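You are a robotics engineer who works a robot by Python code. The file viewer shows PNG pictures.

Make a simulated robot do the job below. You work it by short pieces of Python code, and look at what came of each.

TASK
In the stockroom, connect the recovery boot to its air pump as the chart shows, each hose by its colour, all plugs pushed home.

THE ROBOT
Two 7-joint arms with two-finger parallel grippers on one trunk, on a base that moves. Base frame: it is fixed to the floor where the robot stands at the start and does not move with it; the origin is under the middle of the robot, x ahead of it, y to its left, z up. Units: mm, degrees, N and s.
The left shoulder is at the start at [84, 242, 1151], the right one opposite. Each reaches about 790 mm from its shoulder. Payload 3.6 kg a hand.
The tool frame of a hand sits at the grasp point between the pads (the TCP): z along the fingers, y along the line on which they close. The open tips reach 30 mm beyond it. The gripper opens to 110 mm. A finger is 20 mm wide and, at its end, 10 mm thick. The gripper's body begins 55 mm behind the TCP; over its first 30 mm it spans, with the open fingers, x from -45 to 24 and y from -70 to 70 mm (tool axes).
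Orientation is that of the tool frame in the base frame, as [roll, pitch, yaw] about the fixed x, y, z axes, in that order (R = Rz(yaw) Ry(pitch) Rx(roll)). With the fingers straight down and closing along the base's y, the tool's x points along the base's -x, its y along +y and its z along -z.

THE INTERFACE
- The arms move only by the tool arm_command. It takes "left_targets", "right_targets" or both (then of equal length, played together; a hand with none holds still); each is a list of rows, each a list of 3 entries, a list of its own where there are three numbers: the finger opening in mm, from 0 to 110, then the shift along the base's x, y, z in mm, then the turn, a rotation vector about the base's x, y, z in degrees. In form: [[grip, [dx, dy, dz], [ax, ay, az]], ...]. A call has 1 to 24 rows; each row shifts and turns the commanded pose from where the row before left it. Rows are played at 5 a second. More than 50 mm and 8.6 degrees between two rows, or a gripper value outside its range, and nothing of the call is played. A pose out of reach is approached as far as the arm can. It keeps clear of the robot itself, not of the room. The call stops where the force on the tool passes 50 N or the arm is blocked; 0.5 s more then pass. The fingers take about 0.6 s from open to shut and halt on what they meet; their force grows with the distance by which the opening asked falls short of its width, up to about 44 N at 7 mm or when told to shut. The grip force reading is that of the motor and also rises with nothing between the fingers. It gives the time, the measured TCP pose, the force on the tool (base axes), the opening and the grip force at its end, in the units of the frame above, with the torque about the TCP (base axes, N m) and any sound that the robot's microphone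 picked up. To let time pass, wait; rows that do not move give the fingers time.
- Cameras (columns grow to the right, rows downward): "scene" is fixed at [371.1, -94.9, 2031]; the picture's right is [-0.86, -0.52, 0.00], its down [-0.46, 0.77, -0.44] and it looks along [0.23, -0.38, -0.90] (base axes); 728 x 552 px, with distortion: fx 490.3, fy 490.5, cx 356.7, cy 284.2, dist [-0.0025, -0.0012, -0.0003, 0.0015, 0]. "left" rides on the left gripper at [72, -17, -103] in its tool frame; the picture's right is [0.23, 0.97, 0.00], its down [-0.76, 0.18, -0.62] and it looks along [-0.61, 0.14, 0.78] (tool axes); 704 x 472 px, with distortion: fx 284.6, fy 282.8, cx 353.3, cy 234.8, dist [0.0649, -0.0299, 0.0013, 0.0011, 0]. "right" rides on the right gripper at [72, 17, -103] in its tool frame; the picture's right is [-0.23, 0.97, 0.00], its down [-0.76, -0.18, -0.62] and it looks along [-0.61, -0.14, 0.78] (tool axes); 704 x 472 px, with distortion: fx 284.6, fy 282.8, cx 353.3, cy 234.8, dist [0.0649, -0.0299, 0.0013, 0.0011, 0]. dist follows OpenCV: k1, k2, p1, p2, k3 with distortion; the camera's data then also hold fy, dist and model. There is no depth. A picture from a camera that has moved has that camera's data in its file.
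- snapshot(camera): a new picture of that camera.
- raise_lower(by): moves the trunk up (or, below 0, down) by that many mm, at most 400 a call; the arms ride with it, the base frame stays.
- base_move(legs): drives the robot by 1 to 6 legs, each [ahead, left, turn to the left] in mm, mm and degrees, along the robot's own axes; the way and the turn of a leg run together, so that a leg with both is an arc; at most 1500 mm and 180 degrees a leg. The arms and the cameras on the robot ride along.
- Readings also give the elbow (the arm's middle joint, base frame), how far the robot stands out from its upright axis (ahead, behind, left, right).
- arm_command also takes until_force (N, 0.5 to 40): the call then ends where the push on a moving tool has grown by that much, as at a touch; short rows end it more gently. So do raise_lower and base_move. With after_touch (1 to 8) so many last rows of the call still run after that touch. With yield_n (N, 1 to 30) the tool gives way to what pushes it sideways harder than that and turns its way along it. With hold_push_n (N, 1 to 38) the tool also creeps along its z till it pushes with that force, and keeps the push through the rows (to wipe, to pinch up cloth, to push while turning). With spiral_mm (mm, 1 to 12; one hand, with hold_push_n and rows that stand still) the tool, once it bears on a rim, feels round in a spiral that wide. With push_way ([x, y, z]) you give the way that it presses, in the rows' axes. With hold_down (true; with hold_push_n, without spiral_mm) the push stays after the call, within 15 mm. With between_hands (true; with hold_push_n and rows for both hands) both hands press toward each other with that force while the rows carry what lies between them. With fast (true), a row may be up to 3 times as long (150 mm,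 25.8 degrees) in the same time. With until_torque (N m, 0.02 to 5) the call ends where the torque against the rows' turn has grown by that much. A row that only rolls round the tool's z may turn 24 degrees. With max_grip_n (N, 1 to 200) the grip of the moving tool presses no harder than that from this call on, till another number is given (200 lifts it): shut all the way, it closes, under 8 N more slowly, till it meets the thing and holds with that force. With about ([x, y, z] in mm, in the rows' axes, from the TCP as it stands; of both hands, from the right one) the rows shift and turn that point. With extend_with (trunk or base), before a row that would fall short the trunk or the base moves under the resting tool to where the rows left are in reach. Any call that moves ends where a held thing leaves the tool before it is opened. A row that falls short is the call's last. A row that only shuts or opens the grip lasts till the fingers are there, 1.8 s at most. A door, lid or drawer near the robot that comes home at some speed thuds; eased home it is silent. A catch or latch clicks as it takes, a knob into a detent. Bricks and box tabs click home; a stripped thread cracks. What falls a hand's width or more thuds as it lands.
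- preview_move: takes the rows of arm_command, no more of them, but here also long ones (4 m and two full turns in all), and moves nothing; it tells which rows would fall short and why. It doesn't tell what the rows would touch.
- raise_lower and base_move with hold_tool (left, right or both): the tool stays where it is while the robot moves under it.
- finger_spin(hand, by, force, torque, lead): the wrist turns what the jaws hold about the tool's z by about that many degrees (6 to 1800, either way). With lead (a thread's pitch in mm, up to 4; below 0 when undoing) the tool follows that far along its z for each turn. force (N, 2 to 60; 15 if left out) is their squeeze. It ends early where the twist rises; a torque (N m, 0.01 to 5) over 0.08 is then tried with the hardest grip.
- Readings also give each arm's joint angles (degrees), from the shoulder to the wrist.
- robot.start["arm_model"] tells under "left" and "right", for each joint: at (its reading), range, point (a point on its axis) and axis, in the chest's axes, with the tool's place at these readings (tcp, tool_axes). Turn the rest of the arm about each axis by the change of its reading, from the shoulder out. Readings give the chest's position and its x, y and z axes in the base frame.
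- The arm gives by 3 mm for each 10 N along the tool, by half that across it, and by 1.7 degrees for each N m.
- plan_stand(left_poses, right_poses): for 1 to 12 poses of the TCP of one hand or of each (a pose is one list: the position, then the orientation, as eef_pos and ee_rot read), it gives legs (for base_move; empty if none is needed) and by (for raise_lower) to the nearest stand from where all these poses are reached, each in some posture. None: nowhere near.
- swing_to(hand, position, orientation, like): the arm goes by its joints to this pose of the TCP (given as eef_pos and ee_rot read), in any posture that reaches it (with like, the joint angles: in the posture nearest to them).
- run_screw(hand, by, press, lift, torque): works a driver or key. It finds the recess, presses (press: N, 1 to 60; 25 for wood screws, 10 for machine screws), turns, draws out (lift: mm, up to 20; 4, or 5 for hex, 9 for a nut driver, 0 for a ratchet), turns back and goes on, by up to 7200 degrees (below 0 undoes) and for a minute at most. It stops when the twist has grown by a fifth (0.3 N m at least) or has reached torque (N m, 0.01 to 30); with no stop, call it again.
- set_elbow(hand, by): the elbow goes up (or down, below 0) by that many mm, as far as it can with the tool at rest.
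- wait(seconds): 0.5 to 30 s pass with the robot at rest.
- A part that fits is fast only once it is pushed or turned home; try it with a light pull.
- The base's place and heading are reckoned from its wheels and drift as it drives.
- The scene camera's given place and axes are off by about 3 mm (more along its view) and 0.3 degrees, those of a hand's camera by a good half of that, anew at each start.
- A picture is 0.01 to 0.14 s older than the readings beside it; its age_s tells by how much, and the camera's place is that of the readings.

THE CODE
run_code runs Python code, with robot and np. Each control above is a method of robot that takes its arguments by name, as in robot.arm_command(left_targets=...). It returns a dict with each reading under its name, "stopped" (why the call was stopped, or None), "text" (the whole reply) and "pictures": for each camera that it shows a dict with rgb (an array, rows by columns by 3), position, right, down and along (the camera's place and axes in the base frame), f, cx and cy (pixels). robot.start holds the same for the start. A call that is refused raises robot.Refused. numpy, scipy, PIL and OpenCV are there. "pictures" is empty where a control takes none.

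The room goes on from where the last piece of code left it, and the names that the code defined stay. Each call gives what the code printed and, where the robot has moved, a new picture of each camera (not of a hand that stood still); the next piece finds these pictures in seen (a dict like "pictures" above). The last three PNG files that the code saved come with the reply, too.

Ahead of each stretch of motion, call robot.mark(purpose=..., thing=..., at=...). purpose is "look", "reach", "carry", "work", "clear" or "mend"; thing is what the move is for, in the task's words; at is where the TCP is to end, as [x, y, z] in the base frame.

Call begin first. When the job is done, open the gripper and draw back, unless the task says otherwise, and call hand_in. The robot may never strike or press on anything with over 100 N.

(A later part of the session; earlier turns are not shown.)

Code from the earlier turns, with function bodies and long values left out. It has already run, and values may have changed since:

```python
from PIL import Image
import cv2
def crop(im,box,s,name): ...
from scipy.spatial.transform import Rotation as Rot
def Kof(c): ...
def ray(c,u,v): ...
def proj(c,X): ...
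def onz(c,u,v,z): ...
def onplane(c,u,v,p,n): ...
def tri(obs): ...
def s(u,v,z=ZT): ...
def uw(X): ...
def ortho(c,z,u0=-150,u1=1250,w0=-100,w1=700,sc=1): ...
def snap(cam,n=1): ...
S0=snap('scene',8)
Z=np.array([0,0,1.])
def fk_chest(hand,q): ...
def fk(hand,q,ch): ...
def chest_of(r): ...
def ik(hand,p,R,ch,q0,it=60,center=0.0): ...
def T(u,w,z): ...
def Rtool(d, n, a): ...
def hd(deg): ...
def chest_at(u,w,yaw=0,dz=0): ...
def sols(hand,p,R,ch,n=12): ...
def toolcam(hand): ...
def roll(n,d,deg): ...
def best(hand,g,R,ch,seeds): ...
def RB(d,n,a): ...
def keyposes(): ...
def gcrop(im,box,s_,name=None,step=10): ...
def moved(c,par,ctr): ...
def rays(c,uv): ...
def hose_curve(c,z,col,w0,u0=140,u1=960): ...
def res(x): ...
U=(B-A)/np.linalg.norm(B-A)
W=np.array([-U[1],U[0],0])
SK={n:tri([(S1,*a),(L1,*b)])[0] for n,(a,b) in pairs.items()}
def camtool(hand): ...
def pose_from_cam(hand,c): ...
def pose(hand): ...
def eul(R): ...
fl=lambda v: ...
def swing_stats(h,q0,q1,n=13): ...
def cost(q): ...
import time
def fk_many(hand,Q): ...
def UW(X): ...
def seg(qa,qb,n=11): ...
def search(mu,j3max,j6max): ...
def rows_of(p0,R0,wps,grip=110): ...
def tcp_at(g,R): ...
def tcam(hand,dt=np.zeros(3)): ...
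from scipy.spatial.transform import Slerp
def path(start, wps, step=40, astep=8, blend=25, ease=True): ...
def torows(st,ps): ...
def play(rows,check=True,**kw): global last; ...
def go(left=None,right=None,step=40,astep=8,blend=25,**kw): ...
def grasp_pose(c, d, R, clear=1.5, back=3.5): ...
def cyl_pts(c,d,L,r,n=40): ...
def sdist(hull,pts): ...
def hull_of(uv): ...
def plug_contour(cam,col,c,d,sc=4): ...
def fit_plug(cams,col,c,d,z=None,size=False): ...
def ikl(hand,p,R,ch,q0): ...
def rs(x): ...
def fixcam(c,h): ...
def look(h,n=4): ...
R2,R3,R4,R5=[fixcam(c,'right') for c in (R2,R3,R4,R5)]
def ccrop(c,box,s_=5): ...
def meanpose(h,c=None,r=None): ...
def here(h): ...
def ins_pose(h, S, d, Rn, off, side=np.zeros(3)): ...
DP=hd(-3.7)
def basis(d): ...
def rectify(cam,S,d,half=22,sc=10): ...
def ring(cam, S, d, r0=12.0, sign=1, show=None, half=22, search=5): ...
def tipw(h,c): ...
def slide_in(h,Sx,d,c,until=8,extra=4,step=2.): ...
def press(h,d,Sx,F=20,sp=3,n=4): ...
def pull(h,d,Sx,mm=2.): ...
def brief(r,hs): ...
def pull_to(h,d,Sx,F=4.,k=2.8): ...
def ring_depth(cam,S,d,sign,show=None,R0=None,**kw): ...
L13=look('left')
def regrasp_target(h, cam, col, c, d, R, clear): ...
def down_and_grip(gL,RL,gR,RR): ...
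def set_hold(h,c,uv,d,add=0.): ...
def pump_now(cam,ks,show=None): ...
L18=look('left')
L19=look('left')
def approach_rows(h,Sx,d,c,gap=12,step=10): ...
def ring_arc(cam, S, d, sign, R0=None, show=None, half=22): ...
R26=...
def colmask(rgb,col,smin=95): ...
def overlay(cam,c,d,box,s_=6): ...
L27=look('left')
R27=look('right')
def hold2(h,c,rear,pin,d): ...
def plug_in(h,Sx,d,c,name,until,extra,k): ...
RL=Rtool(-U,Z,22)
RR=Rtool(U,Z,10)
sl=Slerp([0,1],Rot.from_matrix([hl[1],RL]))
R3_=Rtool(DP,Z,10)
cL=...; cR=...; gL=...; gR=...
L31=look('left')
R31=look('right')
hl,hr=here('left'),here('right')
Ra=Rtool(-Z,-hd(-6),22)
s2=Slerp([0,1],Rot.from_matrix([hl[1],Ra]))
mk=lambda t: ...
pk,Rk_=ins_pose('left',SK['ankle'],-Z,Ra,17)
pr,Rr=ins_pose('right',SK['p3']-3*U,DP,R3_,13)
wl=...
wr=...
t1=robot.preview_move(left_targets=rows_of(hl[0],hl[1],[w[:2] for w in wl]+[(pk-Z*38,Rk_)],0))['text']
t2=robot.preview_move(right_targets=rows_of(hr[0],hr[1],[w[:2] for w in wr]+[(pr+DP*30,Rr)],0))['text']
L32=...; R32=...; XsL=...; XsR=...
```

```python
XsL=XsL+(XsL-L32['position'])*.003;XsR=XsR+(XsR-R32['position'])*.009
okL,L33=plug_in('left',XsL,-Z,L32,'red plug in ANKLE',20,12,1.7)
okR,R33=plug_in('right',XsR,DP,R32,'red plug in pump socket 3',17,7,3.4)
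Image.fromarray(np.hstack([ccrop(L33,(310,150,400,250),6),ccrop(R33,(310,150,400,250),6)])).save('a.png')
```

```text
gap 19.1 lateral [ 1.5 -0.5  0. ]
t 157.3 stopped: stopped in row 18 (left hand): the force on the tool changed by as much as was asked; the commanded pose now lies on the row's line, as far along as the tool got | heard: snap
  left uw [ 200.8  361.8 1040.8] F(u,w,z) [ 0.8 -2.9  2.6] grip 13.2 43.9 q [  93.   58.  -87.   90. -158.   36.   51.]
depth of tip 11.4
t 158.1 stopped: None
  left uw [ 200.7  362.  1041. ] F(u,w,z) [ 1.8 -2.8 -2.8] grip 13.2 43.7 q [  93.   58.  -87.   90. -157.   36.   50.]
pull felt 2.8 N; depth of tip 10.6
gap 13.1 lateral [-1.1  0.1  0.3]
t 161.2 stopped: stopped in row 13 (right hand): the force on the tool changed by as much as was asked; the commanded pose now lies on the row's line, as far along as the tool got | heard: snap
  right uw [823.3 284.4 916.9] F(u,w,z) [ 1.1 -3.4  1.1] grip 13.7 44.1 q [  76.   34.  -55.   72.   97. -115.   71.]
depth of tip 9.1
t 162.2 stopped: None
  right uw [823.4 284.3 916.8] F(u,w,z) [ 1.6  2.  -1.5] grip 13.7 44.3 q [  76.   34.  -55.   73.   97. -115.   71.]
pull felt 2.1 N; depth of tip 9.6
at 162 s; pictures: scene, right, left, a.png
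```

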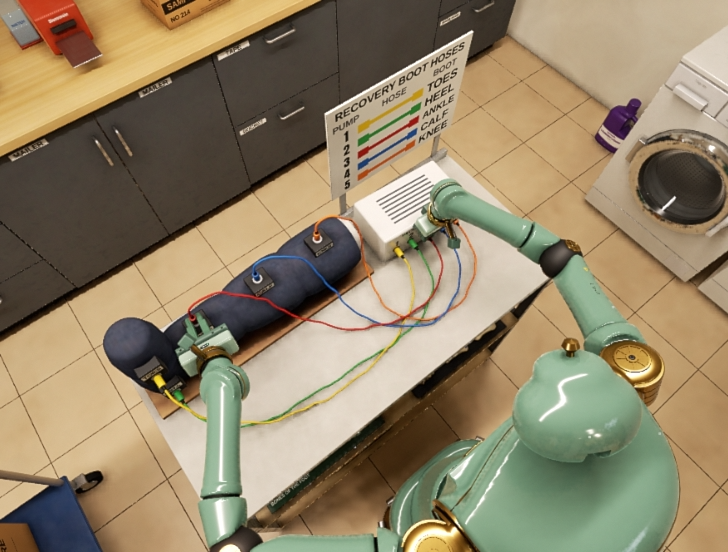

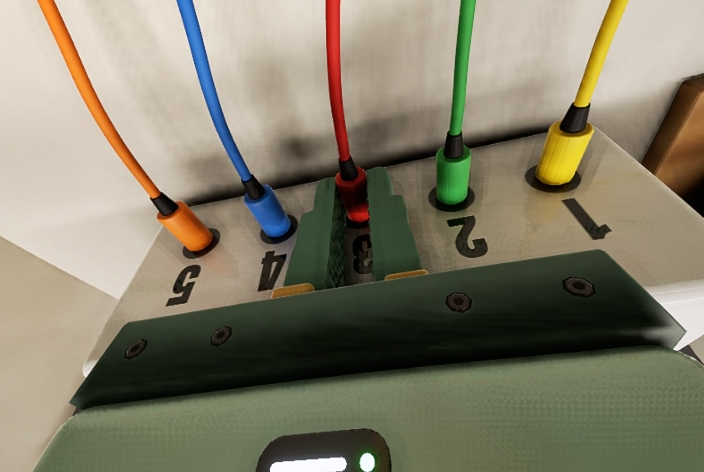

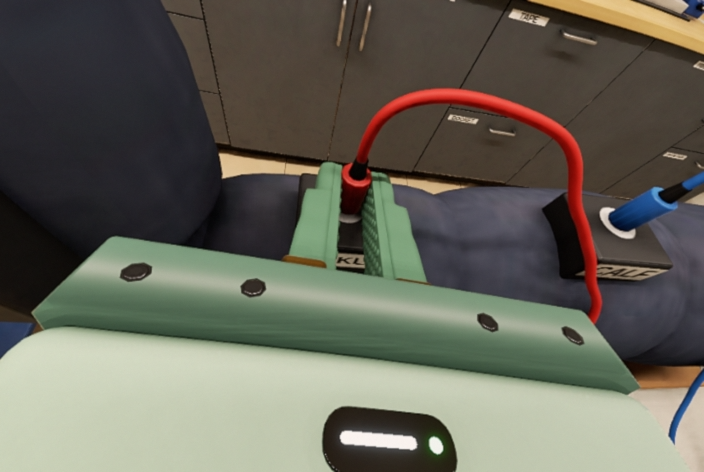

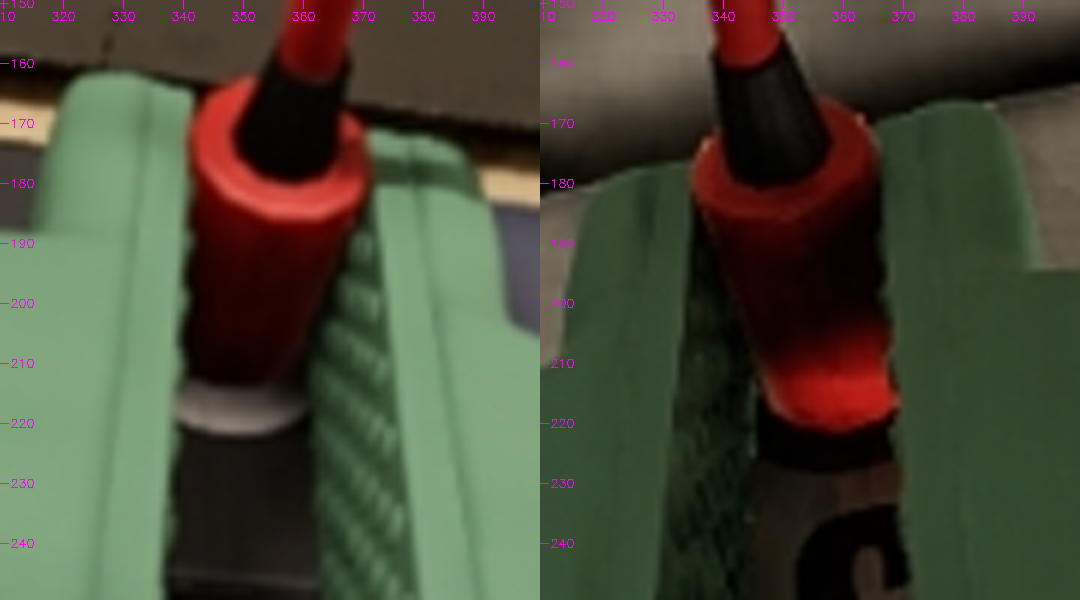

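```python
hl,hr=here('left'),here('right')
Rl_=Rot.from_rotvec(U*np.radians(-12)).as_matrix()@hl[1]
wl=[(hl[0]-hl[1][:,2]*55+Z*15,hl[1],34),(T(205,215,1140),Rl_,50)]
wr=[(hr[0]+Z*50-DP*12,hr[1],28),(T(835,185,1020),Rtool(DP,Z,22),50)]
t1=robot.preview_move(left_targets=rows_of(hl[0],hl[1],[w[:2] for w in wl],30),right_targets=rows_of(hr[0],hr[1],[w[:2] for w in wr],30))['text'];print(t1)
if 'every row' in t1:
    robot.mark(purpose='clear',thing='red plugs in ANKLE and socket 3',at=fl(wl[-1][0]))
    r=play({'left':[[34,[0,0,0],[0,0,0]]],'right':[[28,[0,0,0],[0,0,0]]]},check=False)
    r=go(left=wl,right=wr,step=28)
    time.sleep(1);L34=look('left');R34=look('right');Sx=snap('scene',4)
    gcrop(Sx['rgb'],(90,140,560,480),3,'a.png',20)
    gcrop(R34['rgb'],(180,120,560,320),4,'b.png',20)
    gcrop(L34['rgb'],(0,60,704,360),2,'c.png',40)
```

```text
every row is in reach
t 164.4 stopped: None
  left uw [ 199.4  361.6 1042.4] F(u,w,z) [ 0.3 -0.  -0.2] grip 34.2 0.1 q [  93.   58.  -87.   90. -156.   36.   50.]
  right uw [823.7 284.  917.4] F(u,w,z) [ 0.2  0.1 -0.2] grip 28.3 0.0 q [  76.   34.  -55.   73.   97. -115.   71.]
t 166.9 stopped: None
  left uw [ 205.7  216.2 1138. ] F(u,w,z) [-0.6 -0.  -0.6] grip 50.4 0.1 q [ 111.   75.  -85.  120. -138.   70.   29.]
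  right uw [ 834.   182.7 1020.4] F(u,w,z) [-0.7 -0.8  0.6] grip 50.4 0.2 q [  79.   55.  -55.  112.  108. -121.   93.]
at 167 s; pictures: scene, right, left, a.png, b.png, c.png
```

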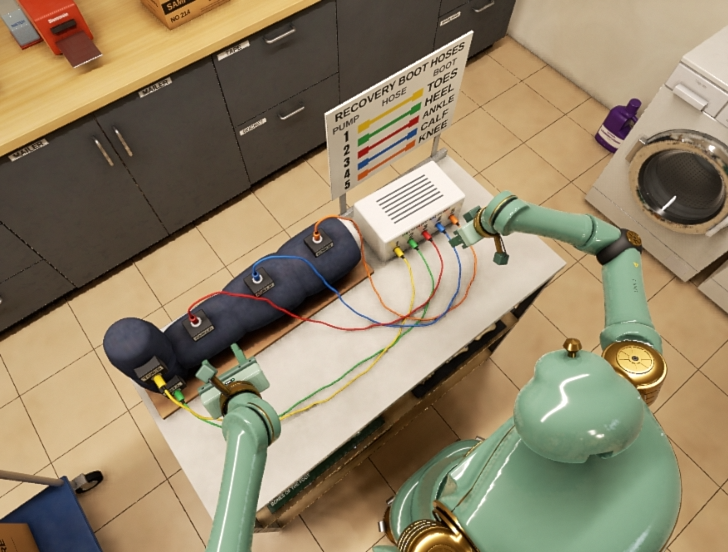

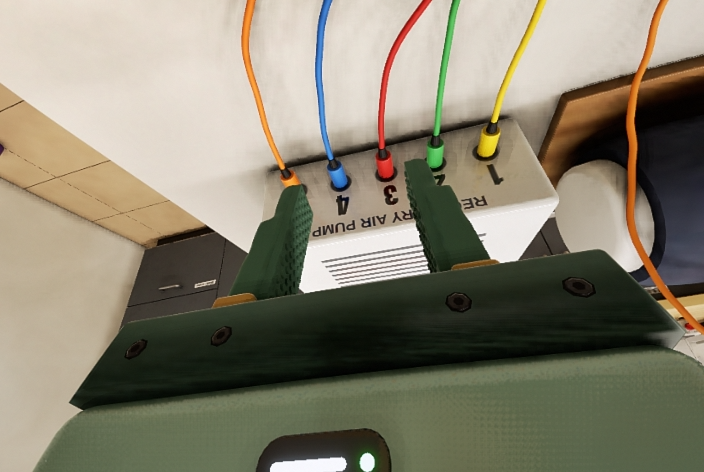

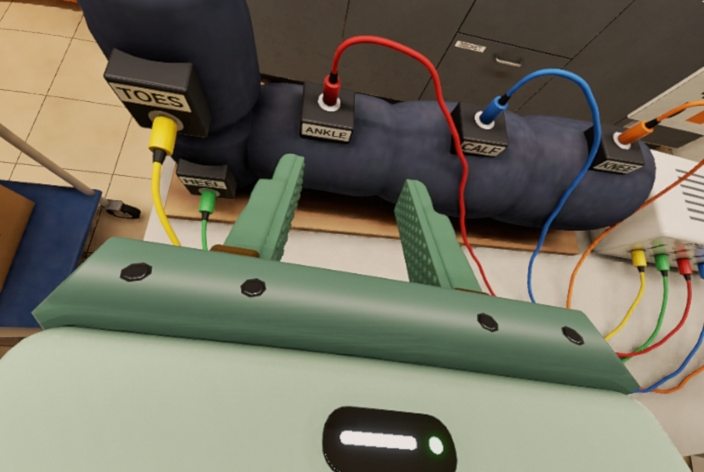

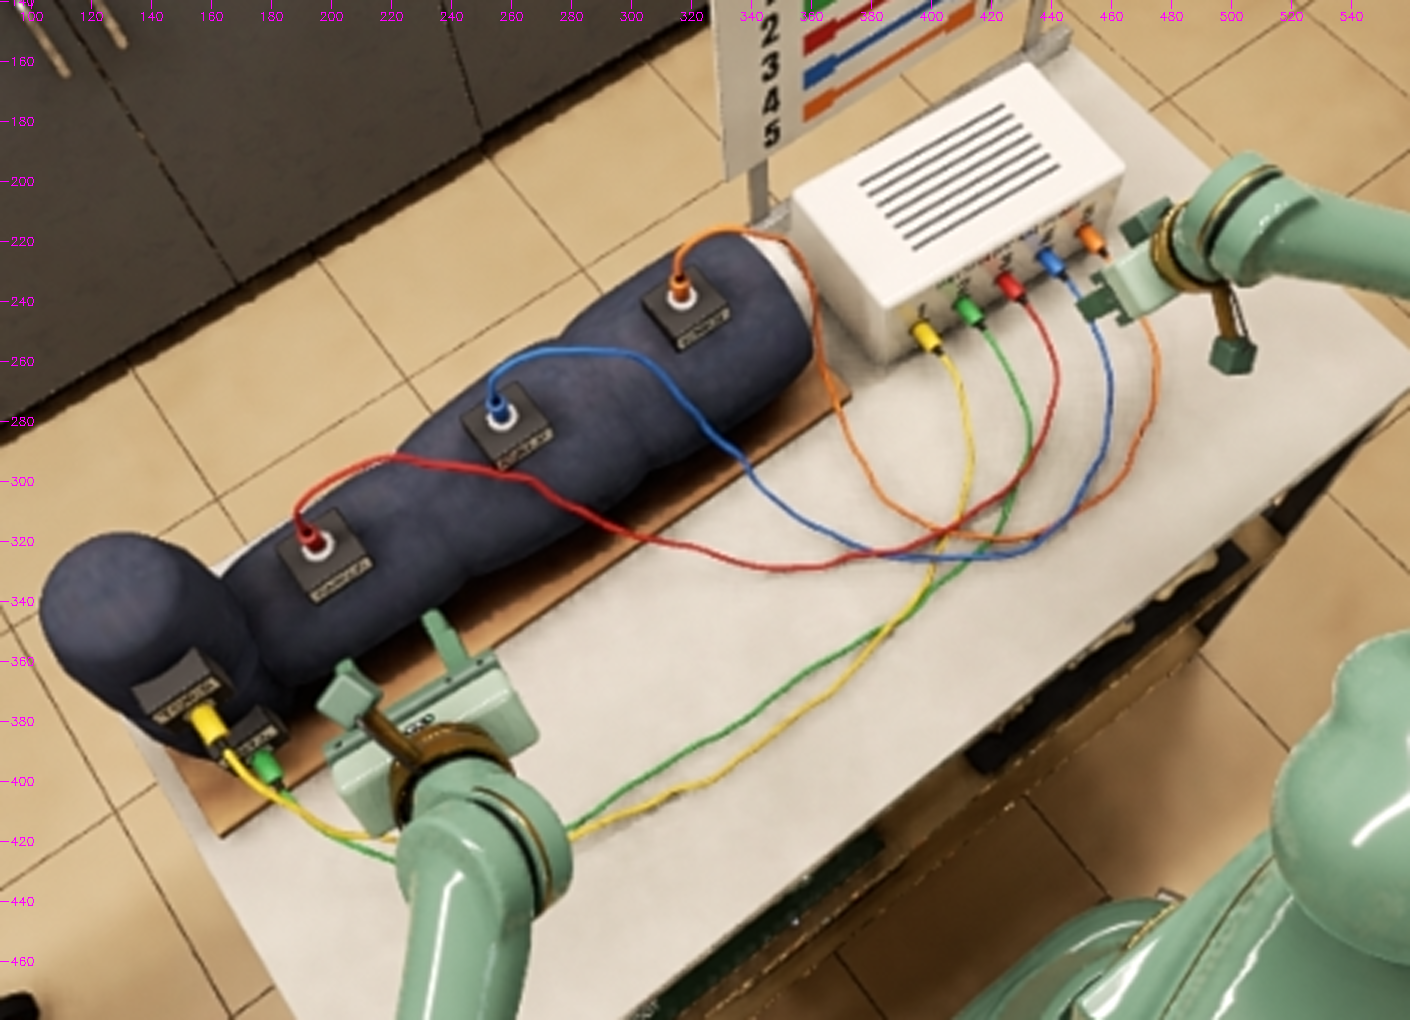

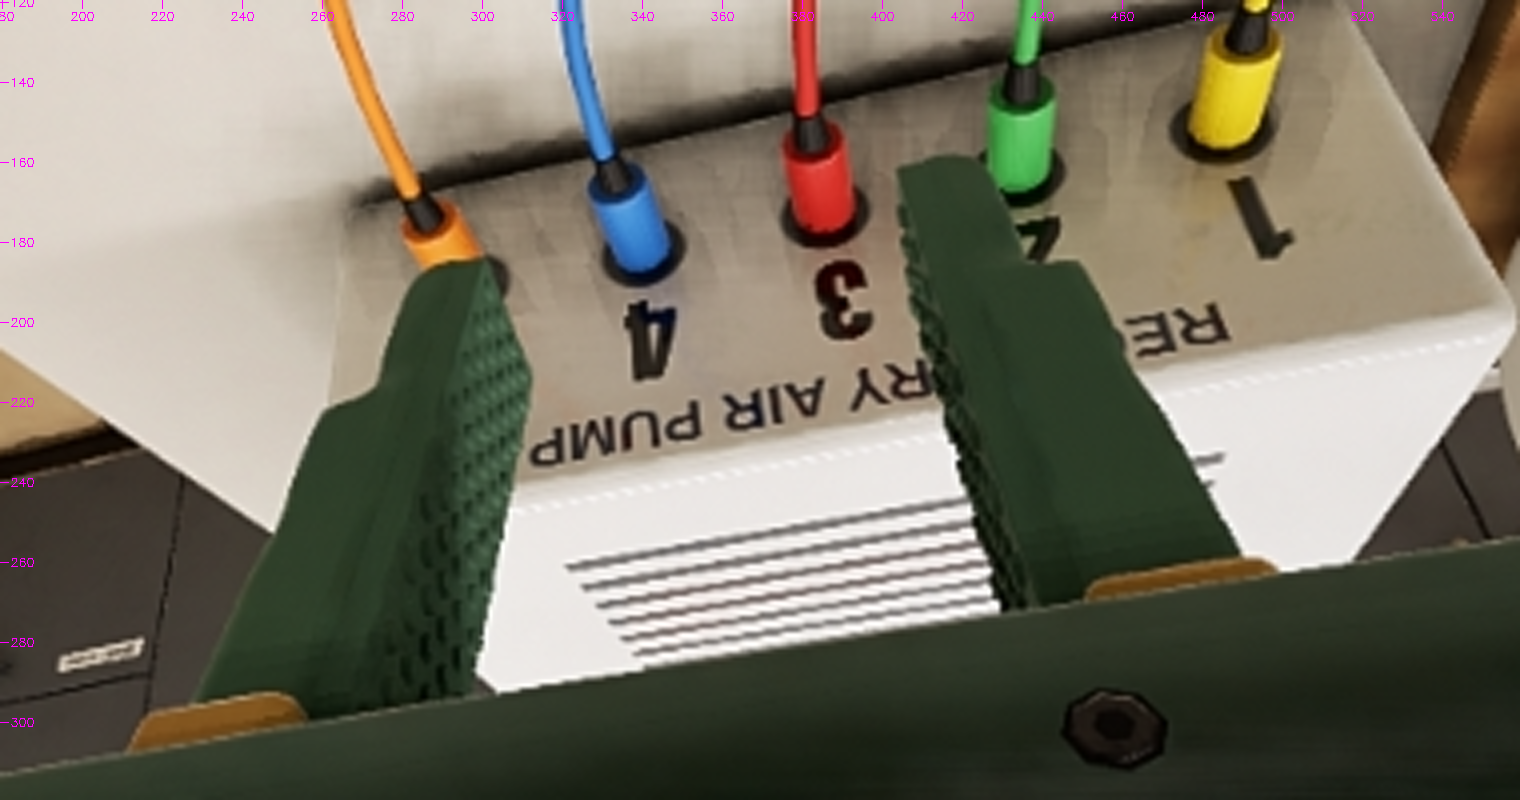

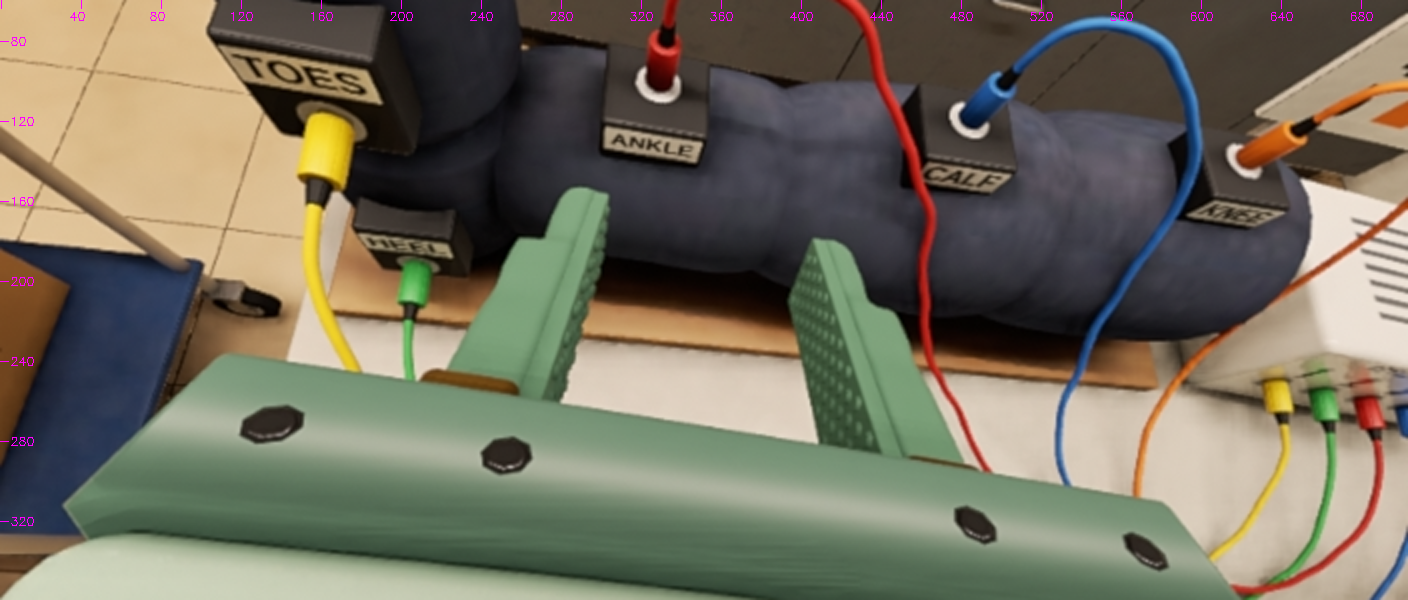

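```python
t=[cv2.resize(L34['rgb'][y-32:y+32,x-32:x+32],None,fx=7,fy=7,interpolation=cv2.INTER_CUBIC) for x,y in ((165,130),(206,198),(330,95),(488,113),(630,135),(662,258))]
Image.fromarray(np.vstack([np.hstack(t[:3]),np.hstack(t[3:])])).save('a.png')
for nm,(x0,y0,x1,y1) in dict(pump=(372,165,450,225),foot=(100,312,170,365),chart=(330,60,470,180)).items():
    g=lambda c:cv2.cvtColor(c['rgb'][y0:y1,x0:x1],cv2.COLOR_RGB2GRAY).astype(np.float32)
    print(nm,'shift px',np.round(cv2.findTransformECC(g(S0),g(Sx),np.eye(2,3,dtype=np.float32),cv2.MOTION_TRANSLATION)[1][:,2],2).tolist())
```

```text
pump shift px [-0.3499999940395355, -0.14000000059604645]
foot shift px [-0.009999999776482582, -0.019999999552965164]
chart shift px [0.0, -0.029999999329447746]
at 167 s; pictures: a.png
```

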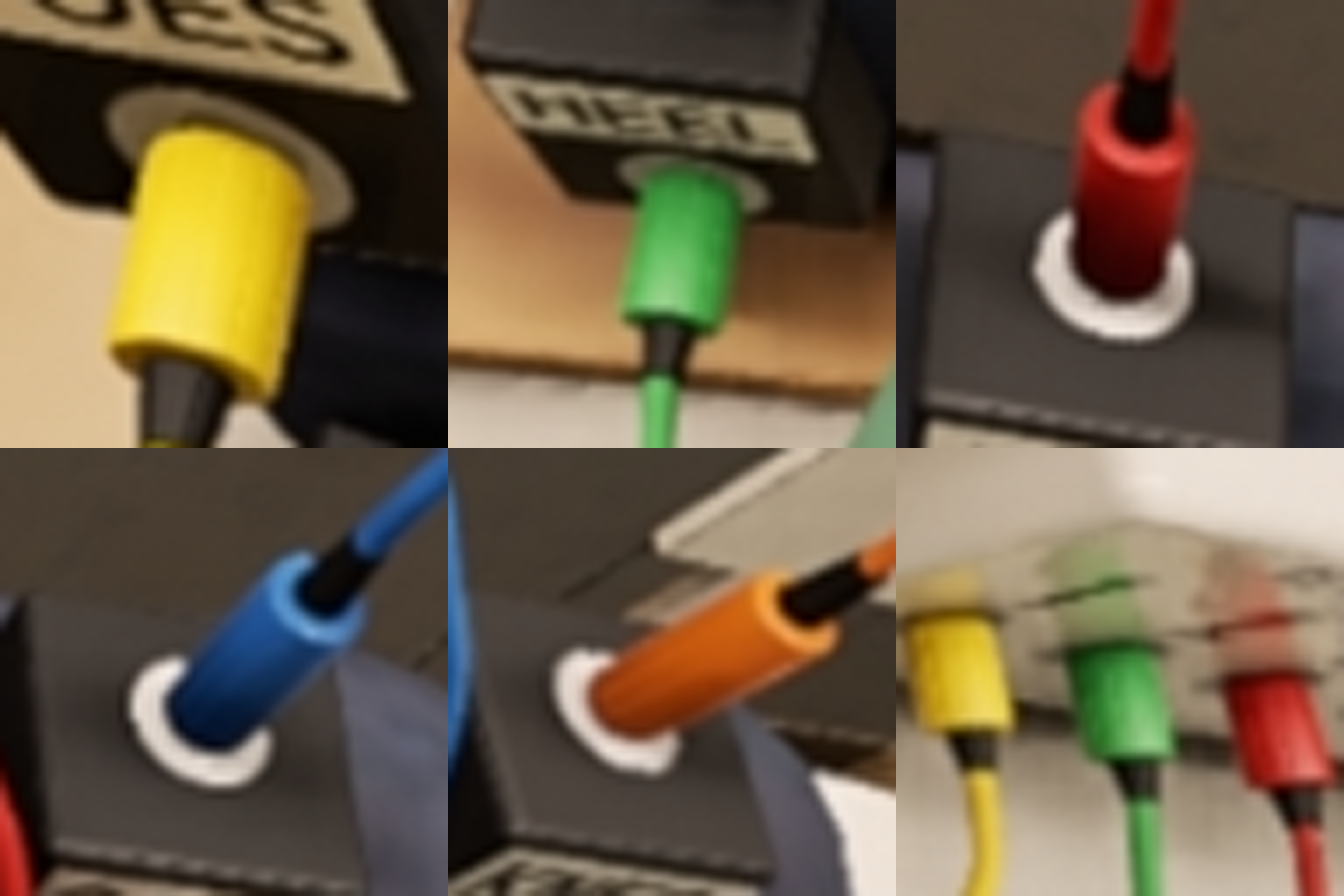

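Request:
hand_in()

```text
Handed in.
```

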